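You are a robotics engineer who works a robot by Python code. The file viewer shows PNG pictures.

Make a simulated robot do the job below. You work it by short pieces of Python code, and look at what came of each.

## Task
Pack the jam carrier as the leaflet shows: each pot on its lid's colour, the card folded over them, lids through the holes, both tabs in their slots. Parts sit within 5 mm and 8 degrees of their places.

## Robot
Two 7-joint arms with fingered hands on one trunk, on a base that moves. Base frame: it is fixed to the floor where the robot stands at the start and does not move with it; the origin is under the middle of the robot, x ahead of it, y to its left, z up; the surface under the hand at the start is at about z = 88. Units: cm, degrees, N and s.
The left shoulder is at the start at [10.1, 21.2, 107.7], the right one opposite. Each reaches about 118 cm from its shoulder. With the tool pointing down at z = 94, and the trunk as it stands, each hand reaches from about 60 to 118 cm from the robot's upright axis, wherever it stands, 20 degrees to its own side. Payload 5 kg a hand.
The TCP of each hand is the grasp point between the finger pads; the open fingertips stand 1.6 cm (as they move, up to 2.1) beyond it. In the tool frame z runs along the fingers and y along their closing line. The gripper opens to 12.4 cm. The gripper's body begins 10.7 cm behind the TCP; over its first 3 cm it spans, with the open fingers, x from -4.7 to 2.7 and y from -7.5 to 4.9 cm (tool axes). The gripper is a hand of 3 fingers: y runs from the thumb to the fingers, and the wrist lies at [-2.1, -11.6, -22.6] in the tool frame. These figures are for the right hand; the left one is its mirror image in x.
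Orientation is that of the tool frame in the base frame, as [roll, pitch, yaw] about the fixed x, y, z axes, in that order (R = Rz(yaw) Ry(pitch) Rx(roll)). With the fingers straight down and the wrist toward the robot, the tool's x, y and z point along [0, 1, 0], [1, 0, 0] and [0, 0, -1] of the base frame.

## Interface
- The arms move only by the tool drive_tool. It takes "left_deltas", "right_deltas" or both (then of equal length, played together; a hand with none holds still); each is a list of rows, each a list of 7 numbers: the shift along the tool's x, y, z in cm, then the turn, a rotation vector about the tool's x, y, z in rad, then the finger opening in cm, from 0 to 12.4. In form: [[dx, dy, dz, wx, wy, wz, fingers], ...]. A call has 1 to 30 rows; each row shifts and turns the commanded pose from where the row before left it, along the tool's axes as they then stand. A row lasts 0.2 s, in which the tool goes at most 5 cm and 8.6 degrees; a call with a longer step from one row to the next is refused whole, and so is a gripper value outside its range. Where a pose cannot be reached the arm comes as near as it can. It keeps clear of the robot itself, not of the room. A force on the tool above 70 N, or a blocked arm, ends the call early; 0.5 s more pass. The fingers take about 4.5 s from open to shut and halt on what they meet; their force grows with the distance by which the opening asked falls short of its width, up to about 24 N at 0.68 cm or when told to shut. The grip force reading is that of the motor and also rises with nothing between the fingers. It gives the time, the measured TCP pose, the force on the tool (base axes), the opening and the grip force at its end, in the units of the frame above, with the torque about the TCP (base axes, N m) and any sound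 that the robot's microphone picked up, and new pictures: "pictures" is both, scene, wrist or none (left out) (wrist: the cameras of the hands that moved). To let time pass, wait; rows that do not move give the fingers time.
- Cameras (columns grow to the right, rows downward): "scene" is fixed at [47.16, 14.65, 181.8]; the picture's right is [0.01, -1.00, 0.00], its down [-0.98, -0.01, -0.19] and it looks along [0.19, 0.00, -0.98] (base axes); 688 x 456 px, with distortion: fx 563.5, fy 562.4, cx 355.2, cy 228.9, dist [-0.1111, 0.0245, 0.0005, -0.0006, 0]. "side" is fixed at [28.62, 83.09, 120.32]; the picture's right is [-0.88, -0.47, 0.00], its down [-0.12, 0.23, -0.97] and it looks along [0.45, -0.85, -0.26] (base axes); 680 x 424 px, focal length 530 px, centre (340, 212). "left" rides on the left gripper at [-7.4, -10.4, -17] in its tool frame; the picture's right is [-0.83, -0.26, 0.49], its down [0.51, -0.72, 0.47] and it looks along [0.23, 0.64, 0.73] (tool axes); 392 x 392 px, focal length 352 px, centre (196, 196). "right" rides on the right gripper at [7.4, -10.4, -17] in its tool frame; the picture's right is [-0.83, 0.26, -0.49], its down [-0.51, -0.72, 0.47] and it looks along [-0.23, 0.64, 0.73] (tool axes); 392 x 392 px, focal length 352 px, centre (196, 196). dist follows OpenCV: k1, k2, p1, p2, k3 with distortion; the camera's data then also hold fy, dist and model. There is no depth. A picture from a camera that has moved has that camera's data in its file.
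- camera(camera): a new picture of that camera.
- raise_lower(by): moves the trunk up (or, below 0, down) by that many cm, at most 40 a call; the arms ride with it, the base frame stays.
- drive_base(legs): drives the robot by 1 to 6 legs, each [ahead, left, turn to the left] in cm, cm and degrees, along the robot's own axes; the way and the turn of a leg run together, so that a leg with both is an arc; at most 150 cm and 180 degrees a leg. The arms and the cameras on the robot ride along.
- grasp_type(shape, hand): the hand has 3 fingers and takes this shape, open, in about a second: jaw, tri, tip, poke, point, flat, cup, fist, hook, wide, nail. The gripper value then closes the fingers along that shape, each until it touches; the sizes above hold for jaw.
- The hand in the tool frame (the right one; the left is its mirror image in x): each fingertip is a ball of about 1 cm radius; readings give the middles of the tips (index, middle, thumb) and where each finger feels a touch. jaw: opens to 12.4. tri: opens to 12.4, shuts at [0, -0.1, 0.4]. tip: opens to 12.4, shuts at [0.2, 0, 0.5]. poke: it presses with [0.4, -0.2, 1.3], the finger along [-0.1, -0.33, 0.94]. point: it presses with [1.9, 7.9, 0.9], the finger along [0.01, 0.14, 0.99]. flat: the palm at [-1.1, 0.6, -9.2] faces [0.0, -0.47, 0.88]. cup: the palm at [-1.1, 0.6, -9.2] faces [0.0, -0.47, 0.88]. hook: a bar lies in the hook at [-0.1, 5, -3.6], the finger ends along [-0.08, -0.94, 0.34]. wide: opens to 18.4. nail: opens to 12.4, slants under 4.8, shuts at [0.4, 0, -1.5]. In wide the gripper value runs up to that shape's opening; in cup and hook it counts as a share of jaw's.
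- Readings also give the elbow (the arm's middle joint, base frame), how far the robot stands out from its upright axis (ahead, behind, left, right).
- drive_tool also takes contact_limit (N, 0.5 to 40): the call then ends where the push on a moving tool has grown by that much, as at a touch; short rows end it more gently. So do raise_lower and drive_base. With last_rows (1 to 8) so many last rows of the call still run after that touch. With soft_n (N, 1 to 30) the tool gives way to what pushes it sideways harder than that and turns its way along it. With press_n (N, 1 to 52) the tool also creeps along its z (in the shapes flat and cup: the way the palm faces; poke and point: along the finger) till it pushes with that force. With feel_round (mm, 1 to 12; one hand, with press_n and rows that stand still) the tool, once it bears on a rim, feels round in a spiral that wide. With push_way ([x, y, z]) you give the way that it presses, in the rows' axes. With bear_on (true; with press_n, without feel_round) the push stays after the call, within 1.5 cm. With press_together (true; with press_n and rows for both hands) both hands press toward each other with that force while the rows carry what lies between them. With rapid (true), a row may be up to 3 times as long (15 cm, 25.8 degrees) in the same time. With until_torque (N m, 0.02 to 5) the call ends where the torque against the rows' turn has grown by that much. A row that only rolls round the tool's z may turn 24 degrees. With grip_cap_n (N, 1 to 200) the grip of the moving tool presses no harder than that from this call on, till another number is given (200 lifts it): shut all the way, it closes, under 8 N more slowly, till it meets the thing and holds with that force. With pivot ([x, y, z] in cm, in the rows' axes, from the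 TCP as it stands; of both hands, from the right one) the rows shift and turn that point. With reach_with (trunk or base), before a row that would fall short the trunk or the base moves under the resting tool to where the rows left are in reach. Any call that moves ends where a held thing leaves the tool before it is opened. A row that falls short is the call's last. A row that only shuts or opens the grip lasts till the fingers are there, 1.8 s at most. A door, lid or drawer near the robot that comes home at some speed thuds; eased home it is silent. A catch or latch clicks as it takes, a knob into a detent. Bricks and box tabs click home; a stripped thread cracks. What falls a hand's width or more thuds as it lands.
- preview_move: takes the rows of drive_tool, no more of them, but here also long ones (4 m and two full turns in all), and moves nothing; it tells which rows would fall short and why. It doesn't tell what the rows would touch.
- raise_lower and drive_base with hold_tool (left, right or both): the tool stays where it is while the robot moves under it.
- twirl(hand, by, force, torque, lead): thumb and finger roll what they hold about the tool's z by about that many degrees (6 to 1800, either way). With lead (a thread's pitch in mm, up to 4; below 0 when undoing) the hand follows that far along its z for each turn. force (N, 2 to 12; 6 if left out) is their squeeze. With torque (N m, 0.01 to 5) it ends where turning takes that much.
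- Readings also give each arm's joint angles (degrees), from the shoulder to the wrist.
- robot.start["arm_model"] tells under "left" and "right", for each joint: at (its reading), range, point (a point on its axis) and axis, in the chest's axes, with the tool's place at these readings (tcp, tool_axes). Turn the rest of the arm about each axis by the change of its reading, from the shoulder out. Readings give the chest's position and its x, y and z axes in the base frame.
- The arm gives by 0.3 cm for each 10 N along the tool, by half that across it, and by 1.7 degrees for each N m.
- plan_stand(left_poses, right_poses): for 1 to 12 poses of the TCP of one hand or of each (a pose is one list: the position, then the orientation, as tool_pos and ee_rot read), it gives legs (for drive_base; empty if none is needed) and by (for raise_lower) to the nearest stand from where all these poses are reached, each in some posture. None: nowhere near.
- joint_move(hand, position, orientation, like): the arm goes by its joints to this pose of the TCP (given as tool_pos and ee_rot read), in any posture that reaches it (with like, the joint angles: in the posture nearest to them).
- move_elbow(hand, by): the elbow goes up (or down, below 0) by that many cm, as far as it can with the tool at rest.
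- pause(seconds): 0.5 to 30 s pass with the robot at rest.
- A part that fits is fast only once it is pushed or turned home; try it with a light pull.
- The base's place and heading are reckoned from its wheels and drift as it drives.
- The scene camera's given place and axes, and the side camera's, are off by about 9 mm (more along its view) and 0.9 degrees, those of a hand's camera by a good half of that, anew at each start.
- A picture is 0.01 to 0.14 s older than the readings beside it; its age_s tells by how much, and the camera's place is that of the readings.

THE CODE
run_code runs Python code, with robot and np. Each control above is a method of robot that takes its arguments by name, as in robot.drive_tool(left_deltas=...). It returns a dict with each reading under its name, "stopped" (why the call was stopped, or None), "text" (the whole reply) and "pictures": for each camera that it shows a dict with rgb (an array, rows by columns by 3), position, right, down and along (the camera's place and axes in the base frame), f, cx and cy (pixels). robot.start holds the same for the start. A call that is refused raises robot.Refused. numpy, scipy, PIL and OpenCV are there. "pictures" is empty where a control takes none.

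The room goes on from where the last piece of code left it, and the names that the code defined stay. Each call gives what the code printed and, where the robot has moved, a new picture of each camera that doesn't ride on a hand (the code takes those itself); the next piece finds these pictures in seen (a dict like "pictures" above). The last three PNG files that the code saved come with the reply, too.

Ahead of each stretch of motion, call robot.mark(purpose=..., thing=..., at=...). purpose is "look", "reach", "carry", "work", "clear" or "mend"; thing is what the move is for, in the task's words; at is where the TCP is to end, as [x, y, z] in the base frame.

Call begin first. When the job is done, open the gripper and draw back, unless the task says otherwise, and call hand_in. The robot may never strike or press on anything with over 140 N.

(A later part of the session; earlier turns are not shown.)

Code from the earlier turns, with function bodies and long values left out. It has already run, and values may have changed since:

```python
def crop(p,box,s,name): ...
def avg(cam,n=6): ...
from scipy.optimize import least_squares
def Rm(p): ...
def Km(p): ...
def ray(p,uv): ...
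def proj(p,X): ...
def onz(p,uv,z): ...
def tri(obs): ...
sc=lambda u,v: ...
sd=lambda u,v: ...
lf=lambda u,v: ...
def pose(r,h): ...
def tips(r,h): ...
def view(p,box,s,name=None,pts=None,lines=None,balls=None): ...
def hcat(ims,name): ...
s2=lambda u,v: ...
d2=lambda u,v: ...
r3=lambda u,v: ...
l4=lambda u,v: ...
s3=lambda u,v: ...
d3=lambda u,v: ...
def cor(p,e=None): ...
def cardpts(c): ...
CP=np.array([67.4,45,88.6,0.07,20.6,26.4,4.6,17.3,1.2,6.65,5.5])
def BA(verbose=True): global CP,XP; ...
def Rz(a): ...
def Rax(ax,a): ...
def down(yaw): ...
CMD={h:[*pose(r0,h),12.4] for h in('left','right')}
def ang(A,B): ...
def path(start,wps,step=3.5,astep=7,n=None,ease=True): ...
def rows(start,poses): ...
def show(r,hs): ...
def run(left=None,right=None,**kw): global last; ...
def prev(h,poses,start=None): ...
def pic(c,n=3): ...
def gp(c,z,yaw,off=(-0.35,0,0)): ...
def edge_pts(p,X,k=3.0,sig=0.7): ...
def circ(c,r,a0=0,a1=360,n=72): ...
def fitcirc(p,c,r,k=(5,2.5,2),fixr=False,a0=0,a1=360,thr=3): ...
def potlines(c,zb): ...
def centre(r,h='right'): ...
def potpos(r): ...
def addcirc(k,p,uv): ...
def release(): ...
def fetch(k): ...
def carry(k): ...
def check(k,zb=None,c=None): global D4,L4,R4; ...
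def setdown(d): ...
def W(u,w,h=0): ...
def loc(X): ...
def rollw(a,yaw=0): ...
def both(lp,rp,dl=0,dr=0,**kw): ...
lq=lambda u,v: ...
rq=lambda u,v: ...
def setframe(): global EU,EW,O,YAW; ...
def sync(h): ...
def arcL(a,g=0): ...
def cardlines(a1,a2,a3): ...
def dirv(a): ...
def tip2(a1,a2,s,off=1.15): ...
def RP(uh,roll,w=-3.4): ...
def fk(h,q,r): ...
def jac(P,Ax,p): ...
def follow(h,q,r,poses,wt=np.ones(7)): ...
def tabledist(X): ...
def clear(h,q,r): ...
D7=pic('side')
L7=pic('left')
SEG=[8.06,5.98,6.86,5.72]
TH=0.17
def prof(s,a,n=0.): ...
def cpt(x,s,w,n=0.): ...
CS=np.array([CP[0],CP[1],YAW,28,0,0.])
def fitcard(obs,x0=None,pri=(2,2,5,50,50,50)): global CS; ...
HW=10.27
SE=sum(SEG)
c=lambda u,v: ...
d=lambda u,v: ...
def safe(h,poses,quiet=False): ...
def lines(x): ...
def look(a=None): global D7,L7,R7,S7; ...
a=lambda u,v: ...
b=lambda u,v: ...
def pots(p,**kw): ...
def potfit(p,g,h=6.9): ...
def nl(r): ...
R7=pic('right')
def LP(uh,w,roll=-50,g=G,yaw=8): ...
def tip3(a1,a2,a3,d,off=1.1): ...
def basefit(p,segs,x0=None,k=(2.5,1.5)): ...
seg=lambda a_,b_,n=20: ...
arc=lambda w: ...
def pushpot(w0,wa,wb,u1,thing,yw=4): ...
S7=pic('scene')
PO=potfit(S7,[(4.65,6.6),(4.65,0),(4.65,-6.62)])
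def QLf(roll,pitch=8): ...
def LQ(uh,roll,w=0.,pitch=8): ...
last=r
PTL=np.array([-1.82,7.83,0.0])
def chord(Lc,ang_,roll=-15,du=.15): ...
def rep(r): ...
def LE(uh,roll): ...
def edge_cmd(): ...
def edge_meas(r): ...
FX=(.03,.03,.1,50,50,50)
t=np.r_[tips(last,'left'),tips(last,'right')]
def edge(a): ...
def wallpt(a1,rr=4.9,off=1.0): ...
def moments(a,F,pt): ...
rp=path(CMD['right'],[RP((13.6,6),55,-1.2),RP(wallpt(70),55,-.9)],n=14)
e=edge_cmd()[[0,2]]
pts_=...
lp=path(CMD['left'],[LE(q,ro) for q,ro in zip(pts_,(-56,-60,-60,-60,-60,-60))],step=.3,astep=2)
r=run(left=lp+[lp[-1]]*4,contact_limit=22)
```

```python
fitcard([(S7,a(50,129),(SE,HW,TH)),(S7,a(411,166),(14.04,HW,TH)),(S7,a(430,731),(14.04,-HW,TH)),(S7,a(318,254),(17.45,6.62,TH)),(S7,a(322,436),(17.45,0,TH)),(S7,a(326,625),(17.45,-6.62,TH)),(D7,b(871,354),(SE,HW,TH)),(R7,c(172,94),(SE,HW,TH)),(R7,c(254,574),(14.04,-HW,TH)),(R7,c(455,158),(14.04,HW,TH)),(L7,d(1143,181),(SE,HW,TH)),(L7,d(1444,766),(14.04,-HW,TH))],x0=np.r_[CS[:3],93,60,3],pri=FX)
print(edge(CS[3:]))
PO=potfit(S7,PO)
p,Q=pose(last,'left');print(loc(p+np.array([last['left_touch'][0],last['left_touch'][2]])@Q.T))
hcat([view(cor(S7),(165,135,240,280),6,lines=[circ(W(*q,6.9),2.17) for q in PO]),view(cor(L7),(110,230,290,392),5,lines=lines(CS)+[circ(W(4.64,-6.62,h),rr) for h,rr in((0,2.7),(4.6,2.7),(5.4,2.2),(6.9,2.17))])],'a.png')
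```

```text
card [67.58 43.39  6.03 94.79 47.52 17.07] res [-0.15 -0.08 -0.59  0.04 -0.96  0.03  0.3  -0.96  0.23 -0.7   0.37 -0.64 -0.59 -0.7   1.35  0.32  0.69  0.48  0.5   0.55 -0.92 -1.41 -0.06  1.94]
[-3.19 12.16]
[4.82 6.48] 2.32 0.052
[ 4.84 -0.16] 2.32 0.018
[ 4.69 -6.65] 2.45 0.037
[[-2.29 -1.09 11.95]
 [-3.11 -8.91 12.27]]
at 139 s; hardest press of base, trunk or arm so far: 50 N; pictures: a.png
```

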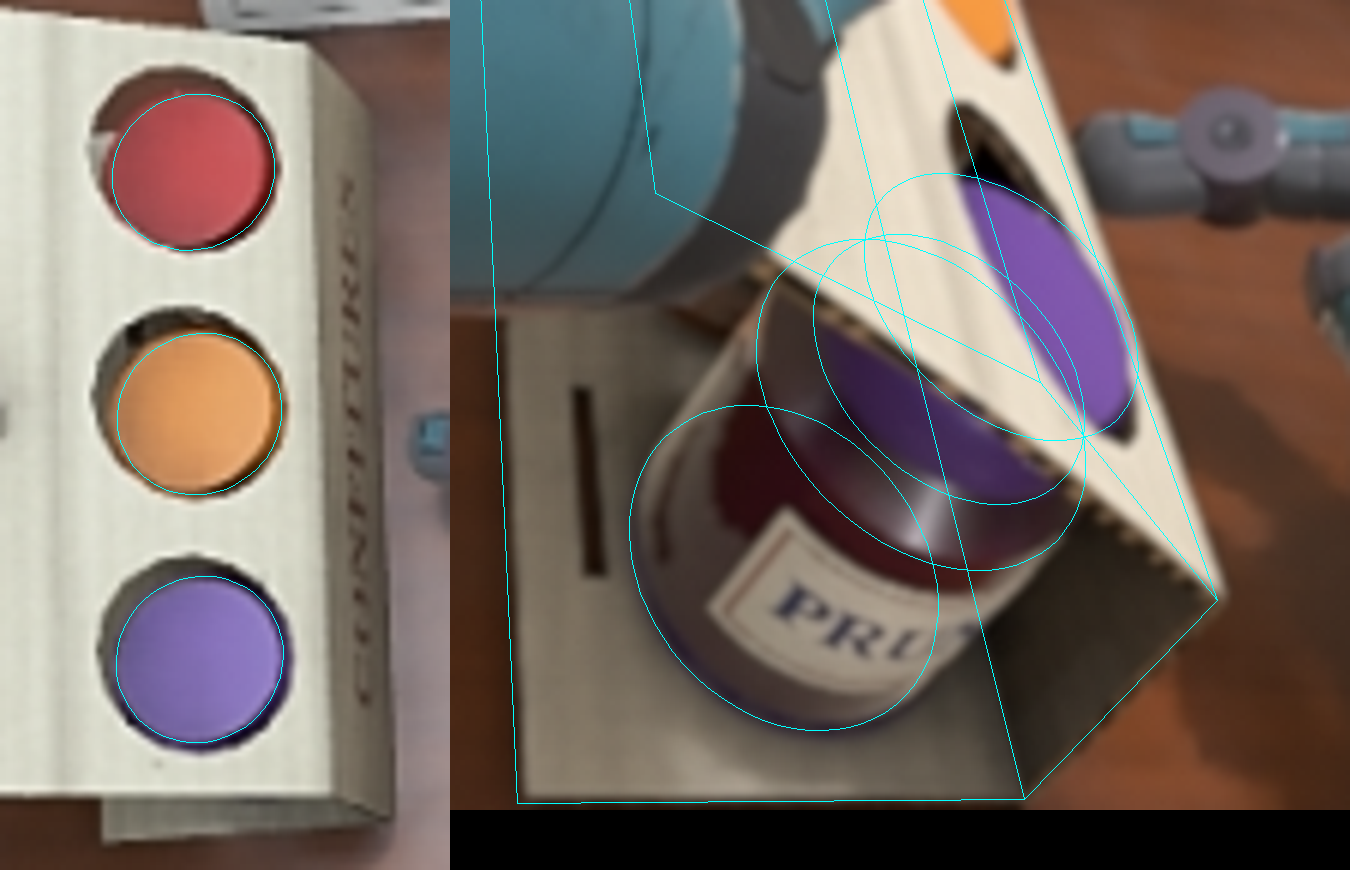

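```python
def curve(x,sw,n): return np.array([cpt(x,s,w,n) for s,w in sw])
def holec(w,a0=0,a1=360): return np.array([17.46,w])+2.55*np.array([dirv(t) for t in np.linspace(a0,a1,40)])
def edgefit(items,x0=None,k=(4,2,1.5),pri=(.04,.04,.15,50,50,50)):
    global CS
    x0=np.array(CS if x0 is None else x0,float);x=x0.copy()
    for kk in k:
        dat=[]
        for p,sw,n in items:
            X=curve(x,sw,n);q=cor(p);uv,g=edge_pts(p,X,kk if p['cam'] in('left','right') else max(1.2,kk/2));t=np.gradient(proj(q,X),axis=0);nn=np.c_[t[:,1],-t[:,0]];nn/=np.linalg.norm(nn,axis=1,keepdims=True);ok=g>5
            if ok.any():dat.append((q,sw[ok],n,uv[ok],nn[ok]))
        f=lambda x:np.r_[np.concatenate([((proj(q,curve(x,sw,n))-uv)*nn).sum(1) for q,sw,n,uv,nn in dat]),2*(x-x0)/np.array(pri)]
        so=least_squares(f,x,loss='soft_l1',f_scale=.7);x=so.x
    CS=x;CP[0],CP[1],CP[3]=x[0],x[1],np.radians(x[2]);setframe();print('edgefit',x,np.median(np.abs(so.fun)),len(so.fun))
edgefit([(R7,holec(w),TH) for w in(6.62,0,-6.62)]+[(S7,holec(w),TH) for w in(6.62,0,-6.62)]+[(R7,seg((14.3,-HW),(21,-HW)),TH),(L7,seg((14.3,-HW),(24,-HW)),TH),(S7,seg((14.3,-HW),(24,-HW)),TH),(S7,seg((17,HW),(26.3,HW)),TH),(S7,seg((SE,7.3),(SE,10)),TH),(R7,seg((22,HW),(26.4,HW)),TH)],x0=np.r_[CS[:3],94,55,3])
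print(edge(CS[3:]))
look(CS[3:])
view(cor(S7),(165,135,240,280),6,'c.png',lines=[circ(W(4.64,w,6.9),2.17) for w in(6.62,0,-6.62)])
```

```text
edgefit [67.5  43.39  6.01 93.81 54.76  3.01] 0.20028346210570833 363
[-3.18 12.26]
at 139 s; hardest press of base, trunk or arm so far: 50 N; pictures: a.png, b.png, c.png
```

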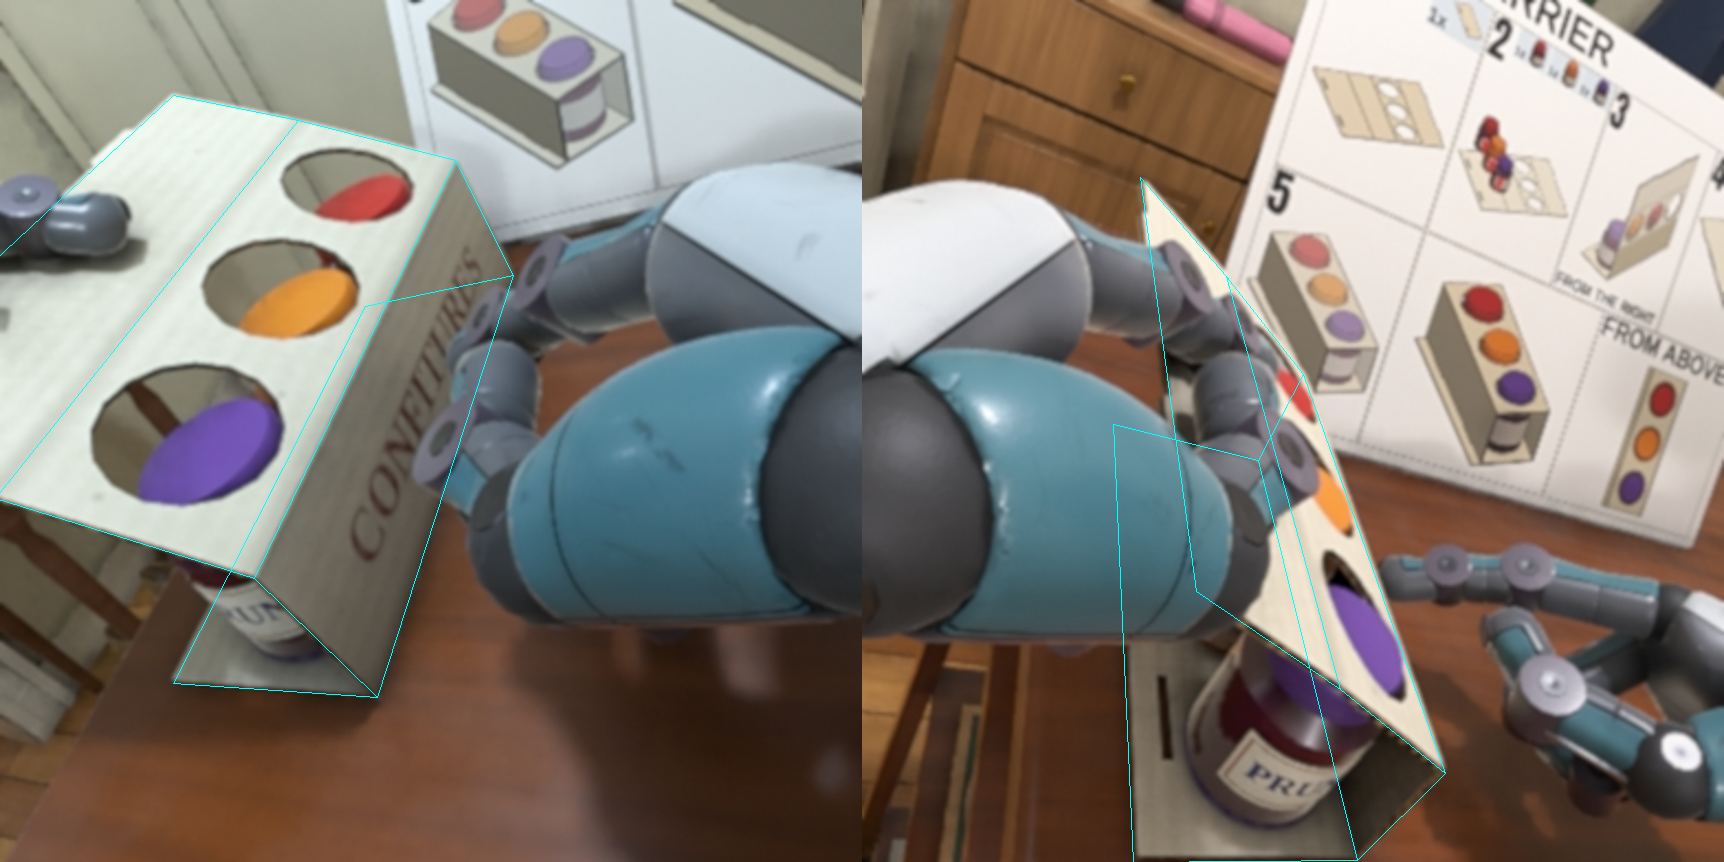

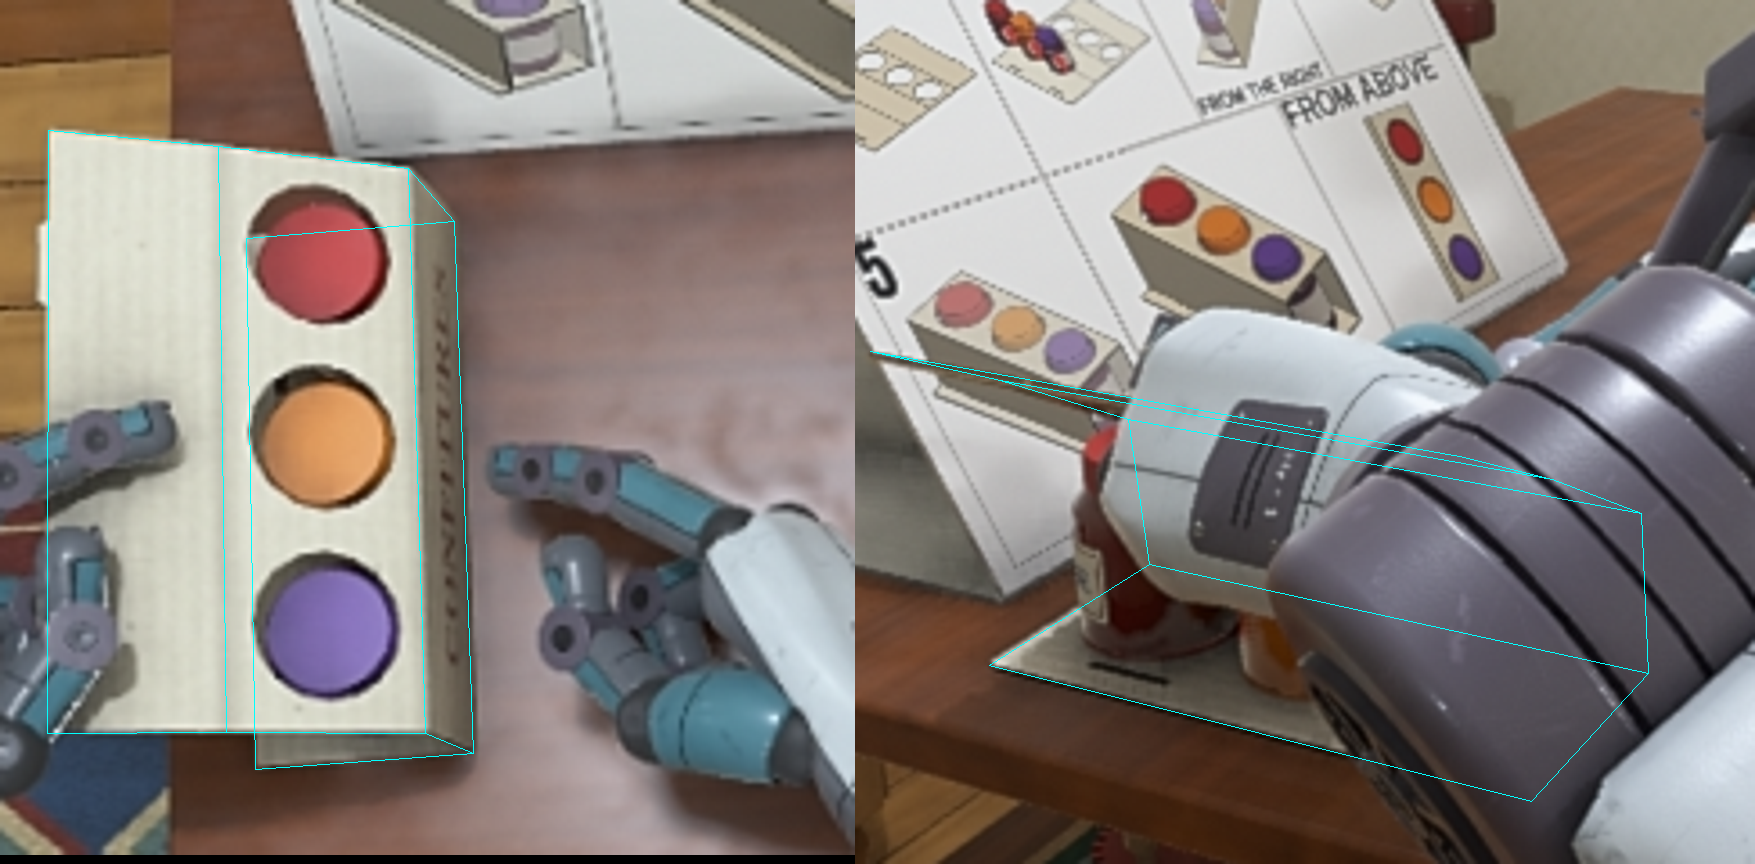

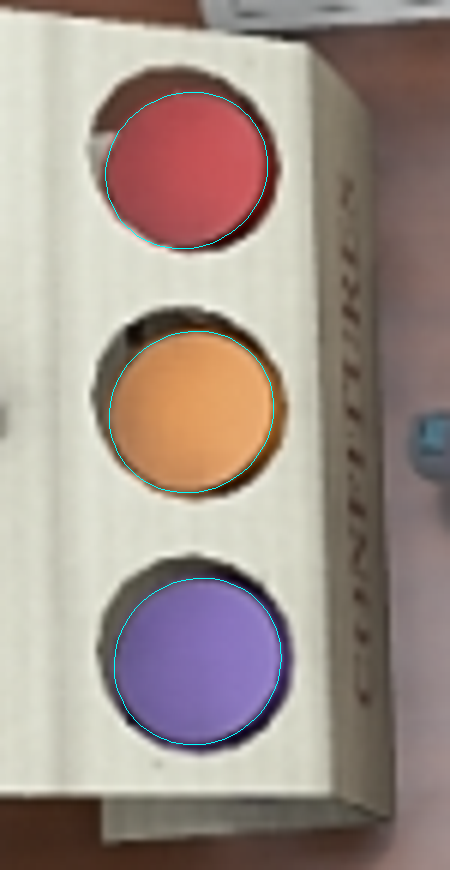

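```python
CS[:3]=67.56,43.37,6.03;CP[0],CP[1],CP[3]=CS[0],CS[1],np.radians(CS[2]);setframe()
CT=np.array([-1.85,7.8,0.75]);WL=edge_cmd()[1];print(edge_cmd(),edge((82,48,0)))
robot.mark(purpose='mend',thing='card',at=list(map(float,LE(edge((82,48,0)),-47)[0])))
lp=path(CMD['left'],[LE((.3,14.2),-52),LE((-.35,16.3),-47)],n=12)
rp=path(CMD['right'],[RP(wallpt(82,5.2),55,-1.1)],n=5)
assert safe('left',lp)>3 and safe('right',rp)>3
r=both(lp,rp);rep(r);print(edge_meas(r),loc(tips(r,'right')))
look((82,48,0))
```

```text
[ 0.75 -0.25 11.18] [ 0.87 15.53]
left min table clearance 18.3 end q [ 17.41  74.96  40.73 116.96  98.53 -54.75  43.71] elbow [ 4.47 67.88 97.21] wrist [ 43.71  58.47 115.49]
right min table clearance 7.9 end q [124.84  18.79 -94.56 114.63  30.75 -46.72 134.88] elbow [ 51.38 -33.42 105.93] wrist [ 50.43  10.76 102.67]
t 142.3 stopped None {'right_touch': [[2.61, 8.49, 0.75], None, None]}
left [ 59.41  43.73 102.92] err [-0.57  0.24 -0.01] 0.21 F [-0.1, -0.5, -0.6] T [-0.04, -0.02, 0.03] w 0.0 gf 0.0 tips [[-1.74, 7.83, -0.01], [1.34, -0.92, -6.86], [-2.29, 3.65, -3.26]] J [17.4, 74.1, 41.7, 117.1, 98.7, -55.9, 43.2]
right [59.88 31.54 91.56] err [ 0.   -0.01  0.09] 0.38 F [-0.5, 0.2, -0.2] T [-0.01, 0.01, -0.05] w 11.91 gf 0.1 tips [[1.97, 7.72, 0.02], [-1.44, -0.94, -7.02], [2.31, 3.68, -3.22]] J [125.2, 18.7, -94.7, 114.8, 30.3, -46.9, 135.6]
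F local [ 0.49 -0.15 -0.6 ] tip [-0.8  -0.31 16.82] []
[-0.18 -0.24 16.38] [[ 9.85 -1.16  5.07]
 [17.54 -9.86  6.27]
 [12.3  -5.22  7.19]]
at 142 s; hardest press of base, trunk or arm so far: 50 N; pictures: scene, side, a.png, b.png
```

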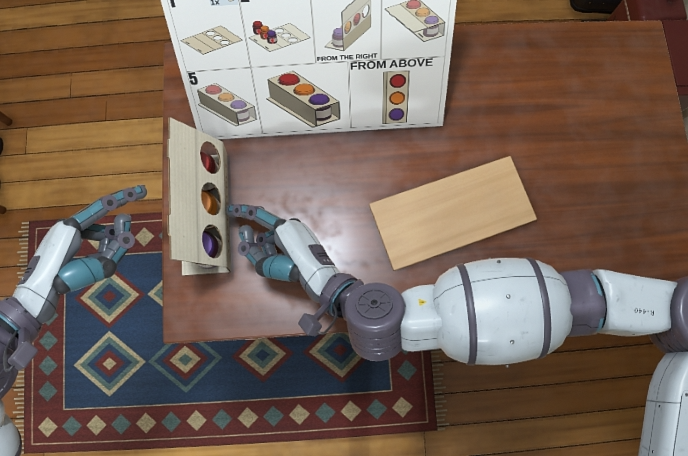

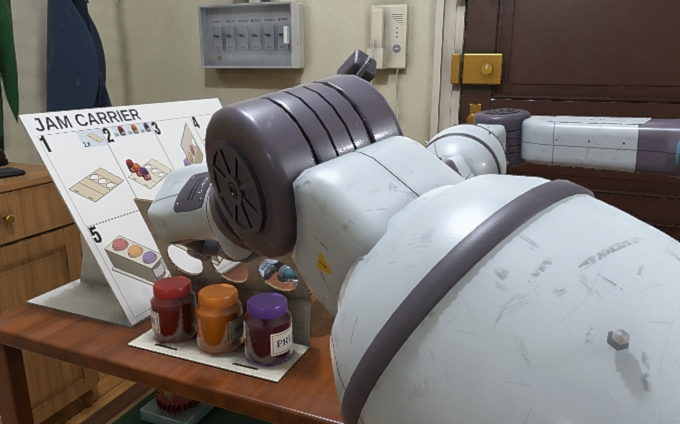

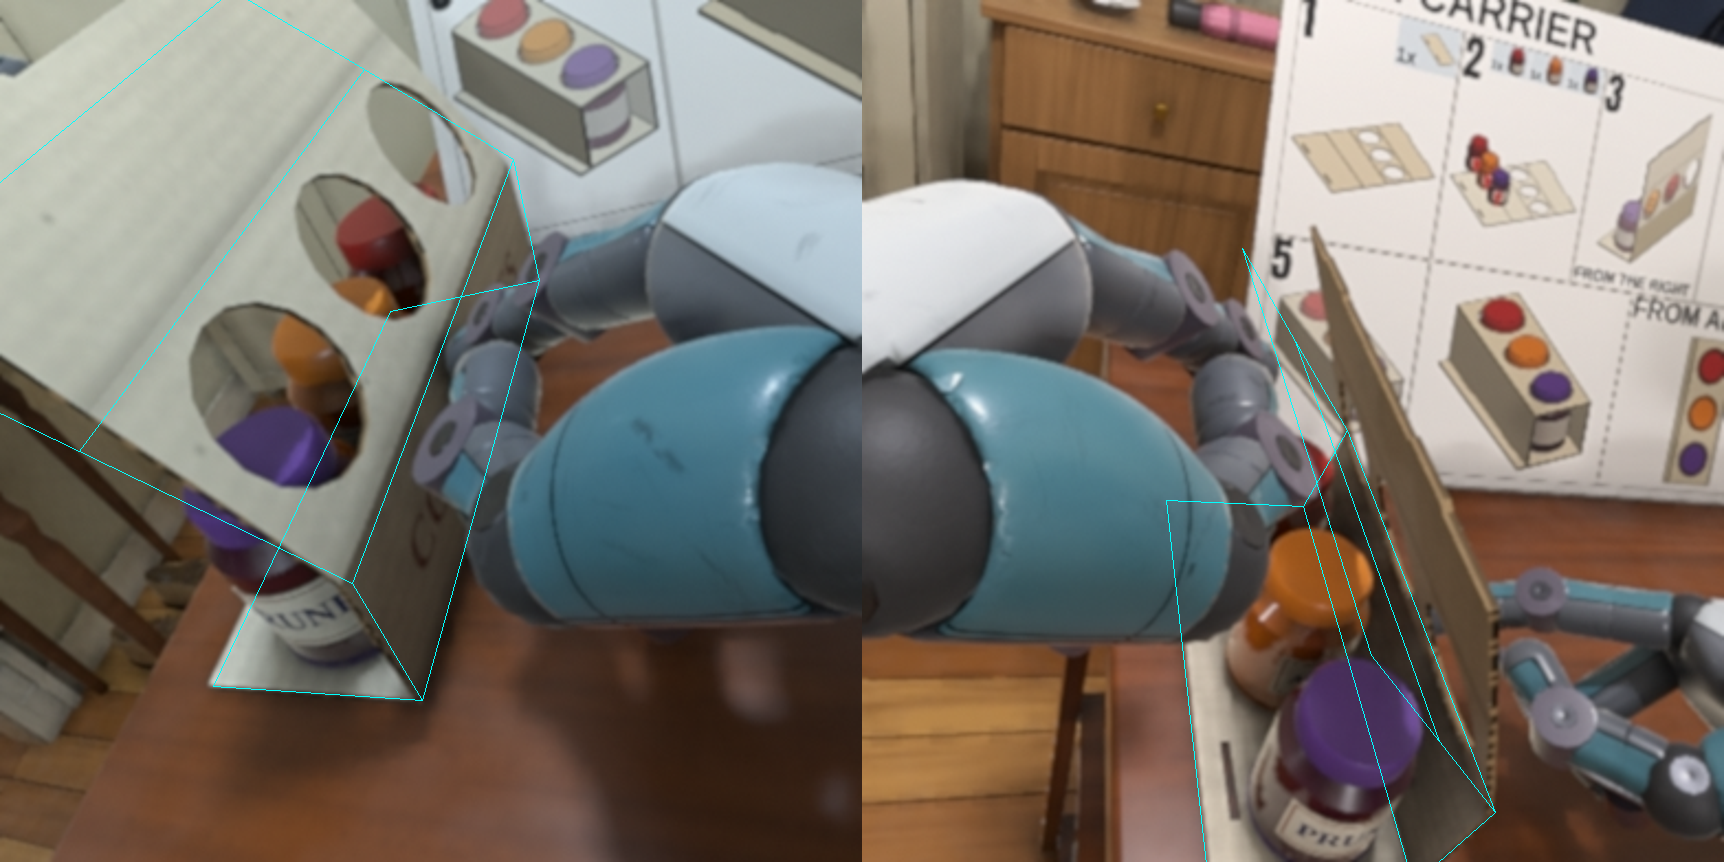

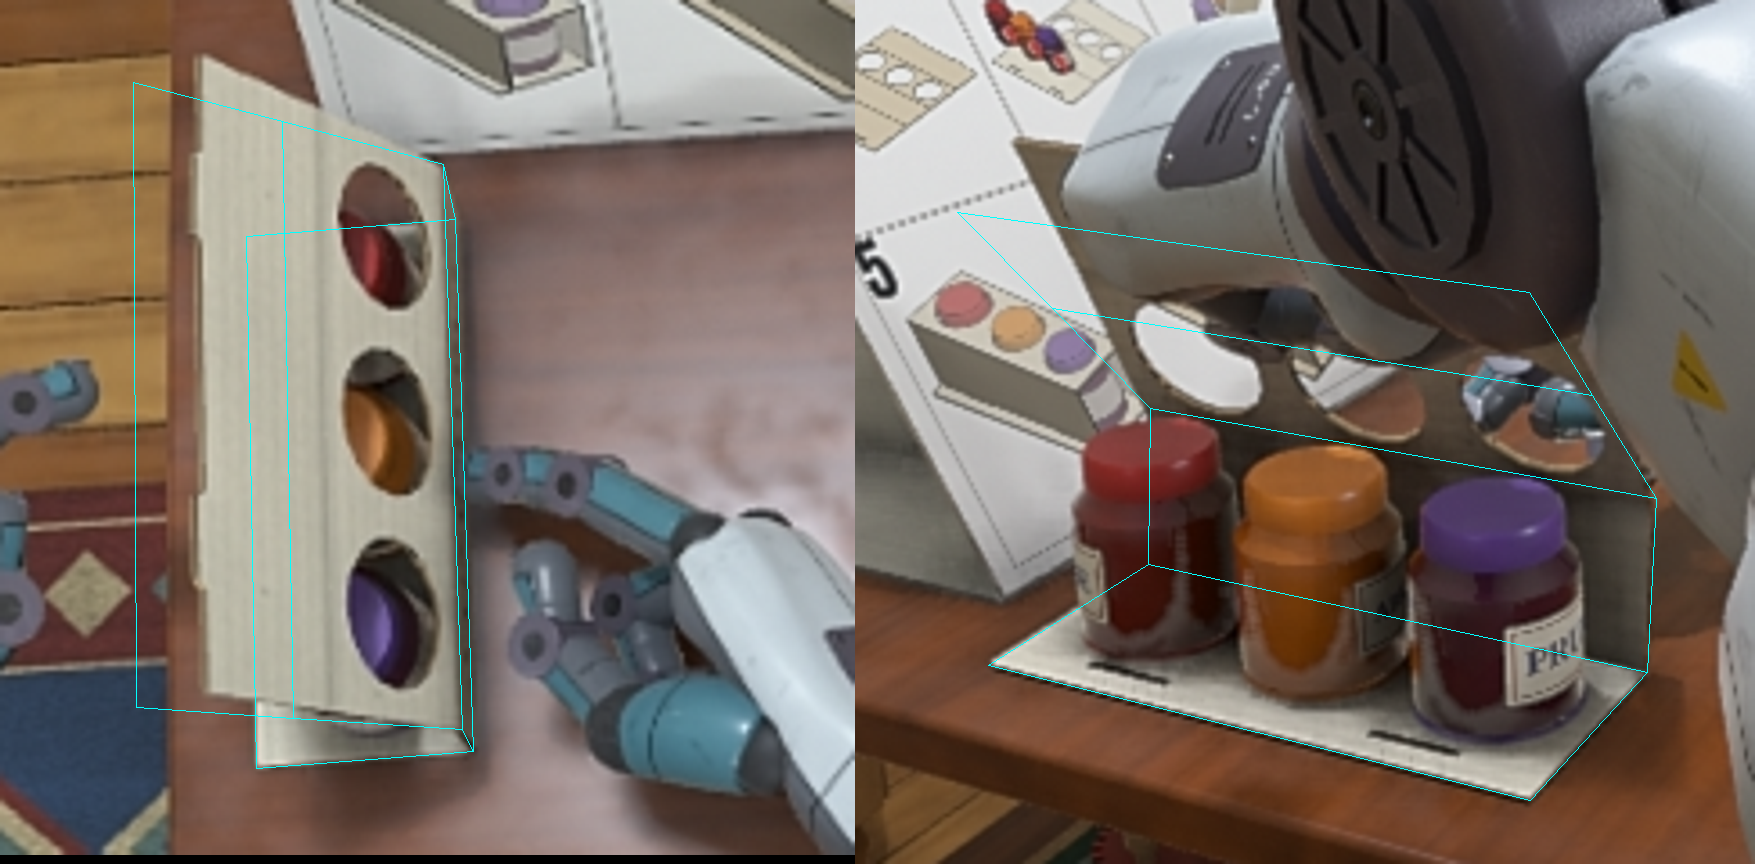

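```python
fitcard([(S7,a(201,55),(SE,HW,TH)),(S7,a(210,691),(SE,-HW,TH)),(S7,a(443,164),(14.04,HW,TH)),(D7,b(1013,139),(SE,HW,TH/2)),(R7,c(353,582),(14.04,-HW,TH)),(L7,d(1314,227),(SE,HW,TH/2)),(L7,d(1495,607),(SE,-HW,TH/2))],x0=np.r_[CS[:3],82,36,0],pri=(.02,.02,.05,50,50,.5))
E0=prof(SE,CS[3:],TH*.7);print(E0)
EL=np.array([-.57,.26,.03]);WL=-.25
nv=dirv(130)
lp=path(CMD['left'],[LE(E0+.5*nv,-40)],step=.6,astep=2)+[LE(E0+s*dirv(120),-40) for s in(.25,.08,-.08,-.22,-.36,-.5)]
assert safe('left',lp)>3
r=run(left=lp+[lp[-1]]*3,contact_limit=9);rep(r);print(edge_meas(r),r.get('right_mean force'))
look(CS[3:])
t=tips(last,'left');view(cor(S7),(145,155,200,220),10,'c.png',balls=t,pts=t)
```

```text
card [67.58 43.37  6.   82.66 32.49 -0.  ] res [-0.16 -0.43 -0.78  0.27  0.25 -0.03 -0.07  0.28  0.1   0.27 -1.39 -2.7   1.32  0.79]
[ 3.51 17.25]
left min table clearance 23.7 end q [ 16.79  81.04  39.78 121.07  92.34 -53.95  50.45] elbow [  6.1   68.68 101.84] wrist [ 44.29  53.06 117.94]
t 146.0 stopped None {'right_touch': [[2.47, 8.54, 0.71], None, None]}
left [ 59.95  40.02 103.49] err [-0.44  0.3   0.04] 0.19 F [0.6, -0.2, -0.4] T [0.01, 0.0, 0.02] w 11.92 gf 0.1 tips [[-1.81, 7.79, 0.05], [1.34, -0.92, -6.86], [-2.29, 3.65, -3.26]] J [17.2, 80.0, 40.4, 121.3, 92.4, -55.2, 49.8]
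F local [-0.28 -0.18  0.09] tip [ 3.28 -0.22 17.34] []
[ 3.75 -0.12 16.83] [-0.09, -0.56, -0.01]
at 146 s; hardest press of base, trunk or arm so far: 50 N; pictures: scene, side, a.png, b.png, c.png
```

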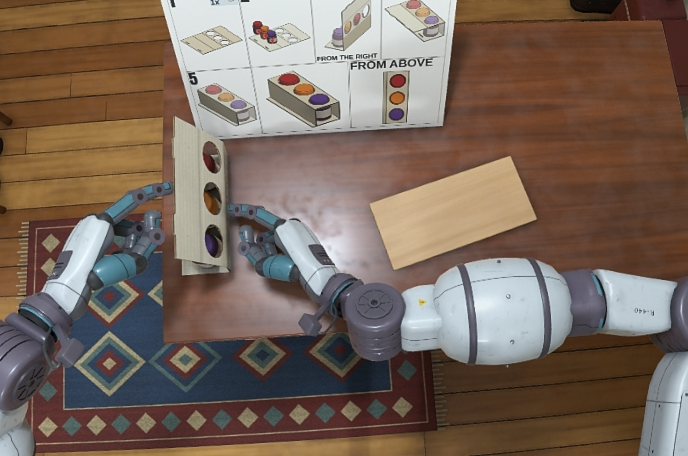

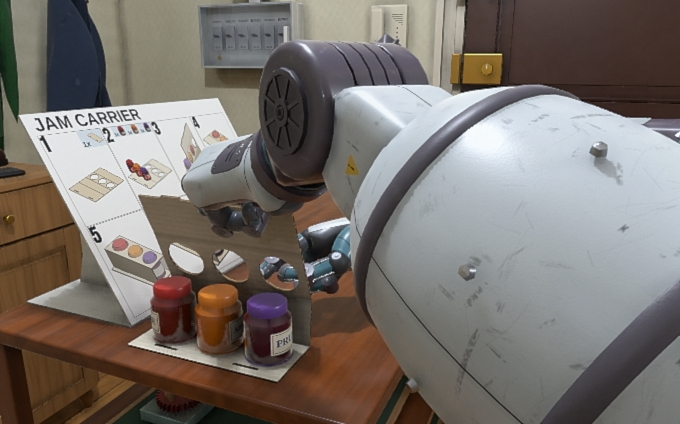

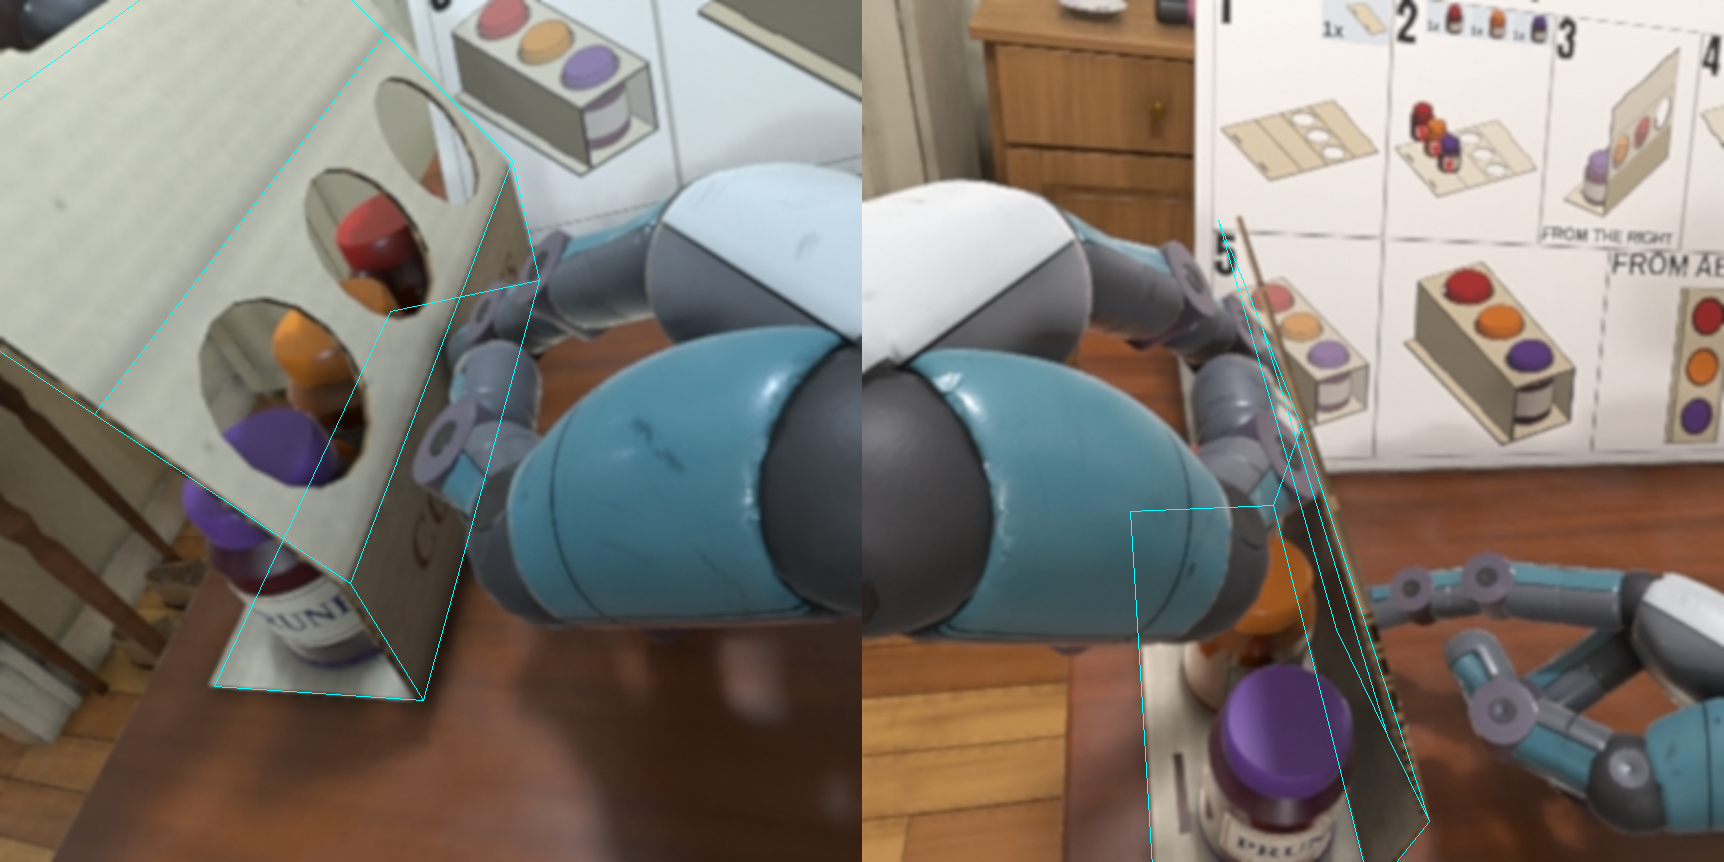

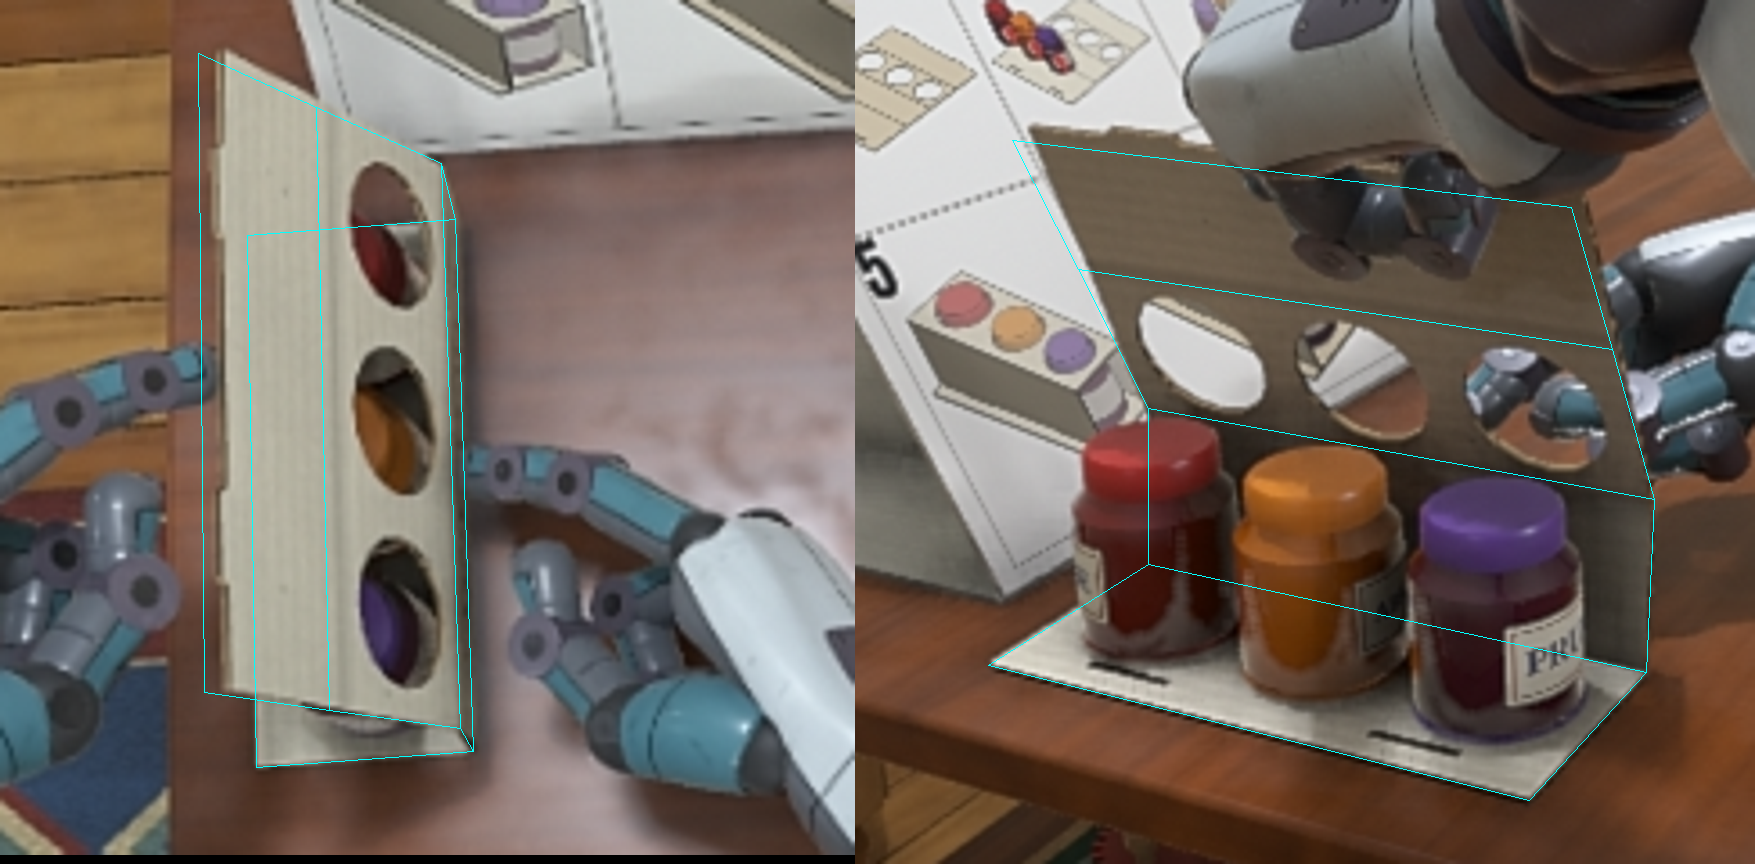

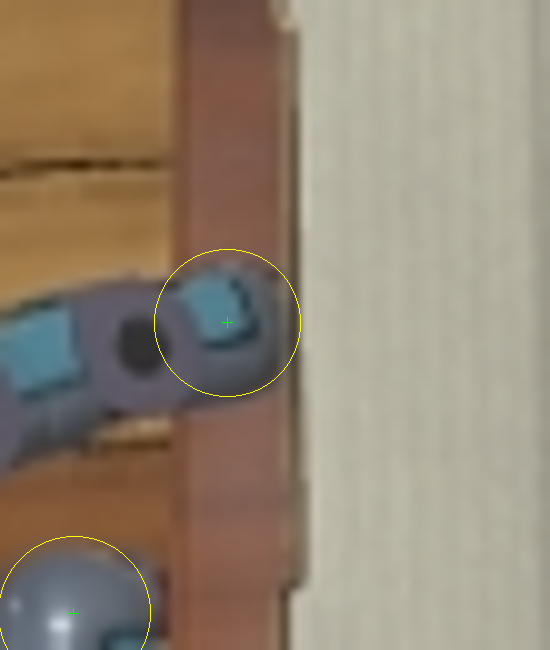

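```python
fitcard([(S7,a(224,49),(SE,HW,TH)),(S7,a(234,687),(SE,-HW,TH)),(S7,a(443,164),(14.04,HW,TH)),(D7,b(1029,125),(SE,HW,TH/2)),(R7,c(353,582),(14.04,-HW,TH)),(L7,d(1239,216),(SE,HW,TH/2))],x0=np.r_[CS[:3],82.5,29,0],pri=(.02,.02,.05,50,50,.5))
print(prof(SE,CS[3:],TH/2))
E0=prof(SE,CS[3:]-[0,.9,0],TH/2);print(E0)
EL=np.array([-.47,.27,.06])
lp=path(CMD['left'],[LE((3.65,17.9),-30),LE(E0+.4*dirv(110),-22)],n=5)+[LE(E0+s*dirv(111),-22) for s in(.15,-.08,-.28,-.45,-.58)]
print([loc(p+Q@PTL)[[0,2]] for p,Q,_ in lp])
assert safe('left',lp)>3
r=run(left=lp+[lp[-1]]*3);rep(r);print(edge_meas(r),r.get('right_mean force'))
look(CS[3:])
t=tips(last,'left');view(cor(S7),(145,155,200,220),10,'c.png',balls=t,pts=t)
```

```text
card [67.59 43.37  6.01 82.64 28.39 -0.  ] res [-0.24 -0.57 -0.78  0.29  0.24 -0.06  0.24 -0.27  0.26  0.54 -0.03 -1.15]
[ 4.31 17.59]
[ 4.5  17.66]
[array([ 3.47, 17.76]), array([ 3.48, 18.24]), array([ 3.62, 18.53]), array([ 4.  , 18.65]), array([ 4.37, 18.65]), array([ 4.45, 18.42]), array([ 4.54, 18.2 ]), array([ 4.61, 18.02]), array([ 4.67, 17.86]), array([ 4.72, 17.74])]
left min table clearance 24.7 end q [ 16.8   89.97  40.52 123.69  83.74 -61.26  52.83] elbow [  8.61  68.9  108.89] wrist [ 44.8   47.31 122.57]
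t 148.9 stopped None {'left_touch': [[-1.98, 7.71, 0.78], None, None], 'right_touch': [[2.39, 8.54, 0.73], None, None]}
left [ 59.94  39.47 104.58] err [-0.41  0.31  0.42] 1.08 F [-1.4, 1.6, 6.9] T [-0.06, -0.6, 0.16] w 0.02 gf 0.2 tips [[-1.81, 7.79, 0.05], [1.34, -0.92, -6.86], [-2.29, 3.65, -3.26]] J [17.5, 88.4, 41.0, 124.3, 83.0, -62.0, 52.6]
F local [-2.26 -2.28  6.67] tip [ 4.33 -0.31 18.24] []
[ 4.62 -0.19 17.62] [-0.46, -3.73, -1.19]
at 149 s; hardest press of base, trunk or arm so far: 50 N; pictures: scene, side, a.png, b.png, c.png
```

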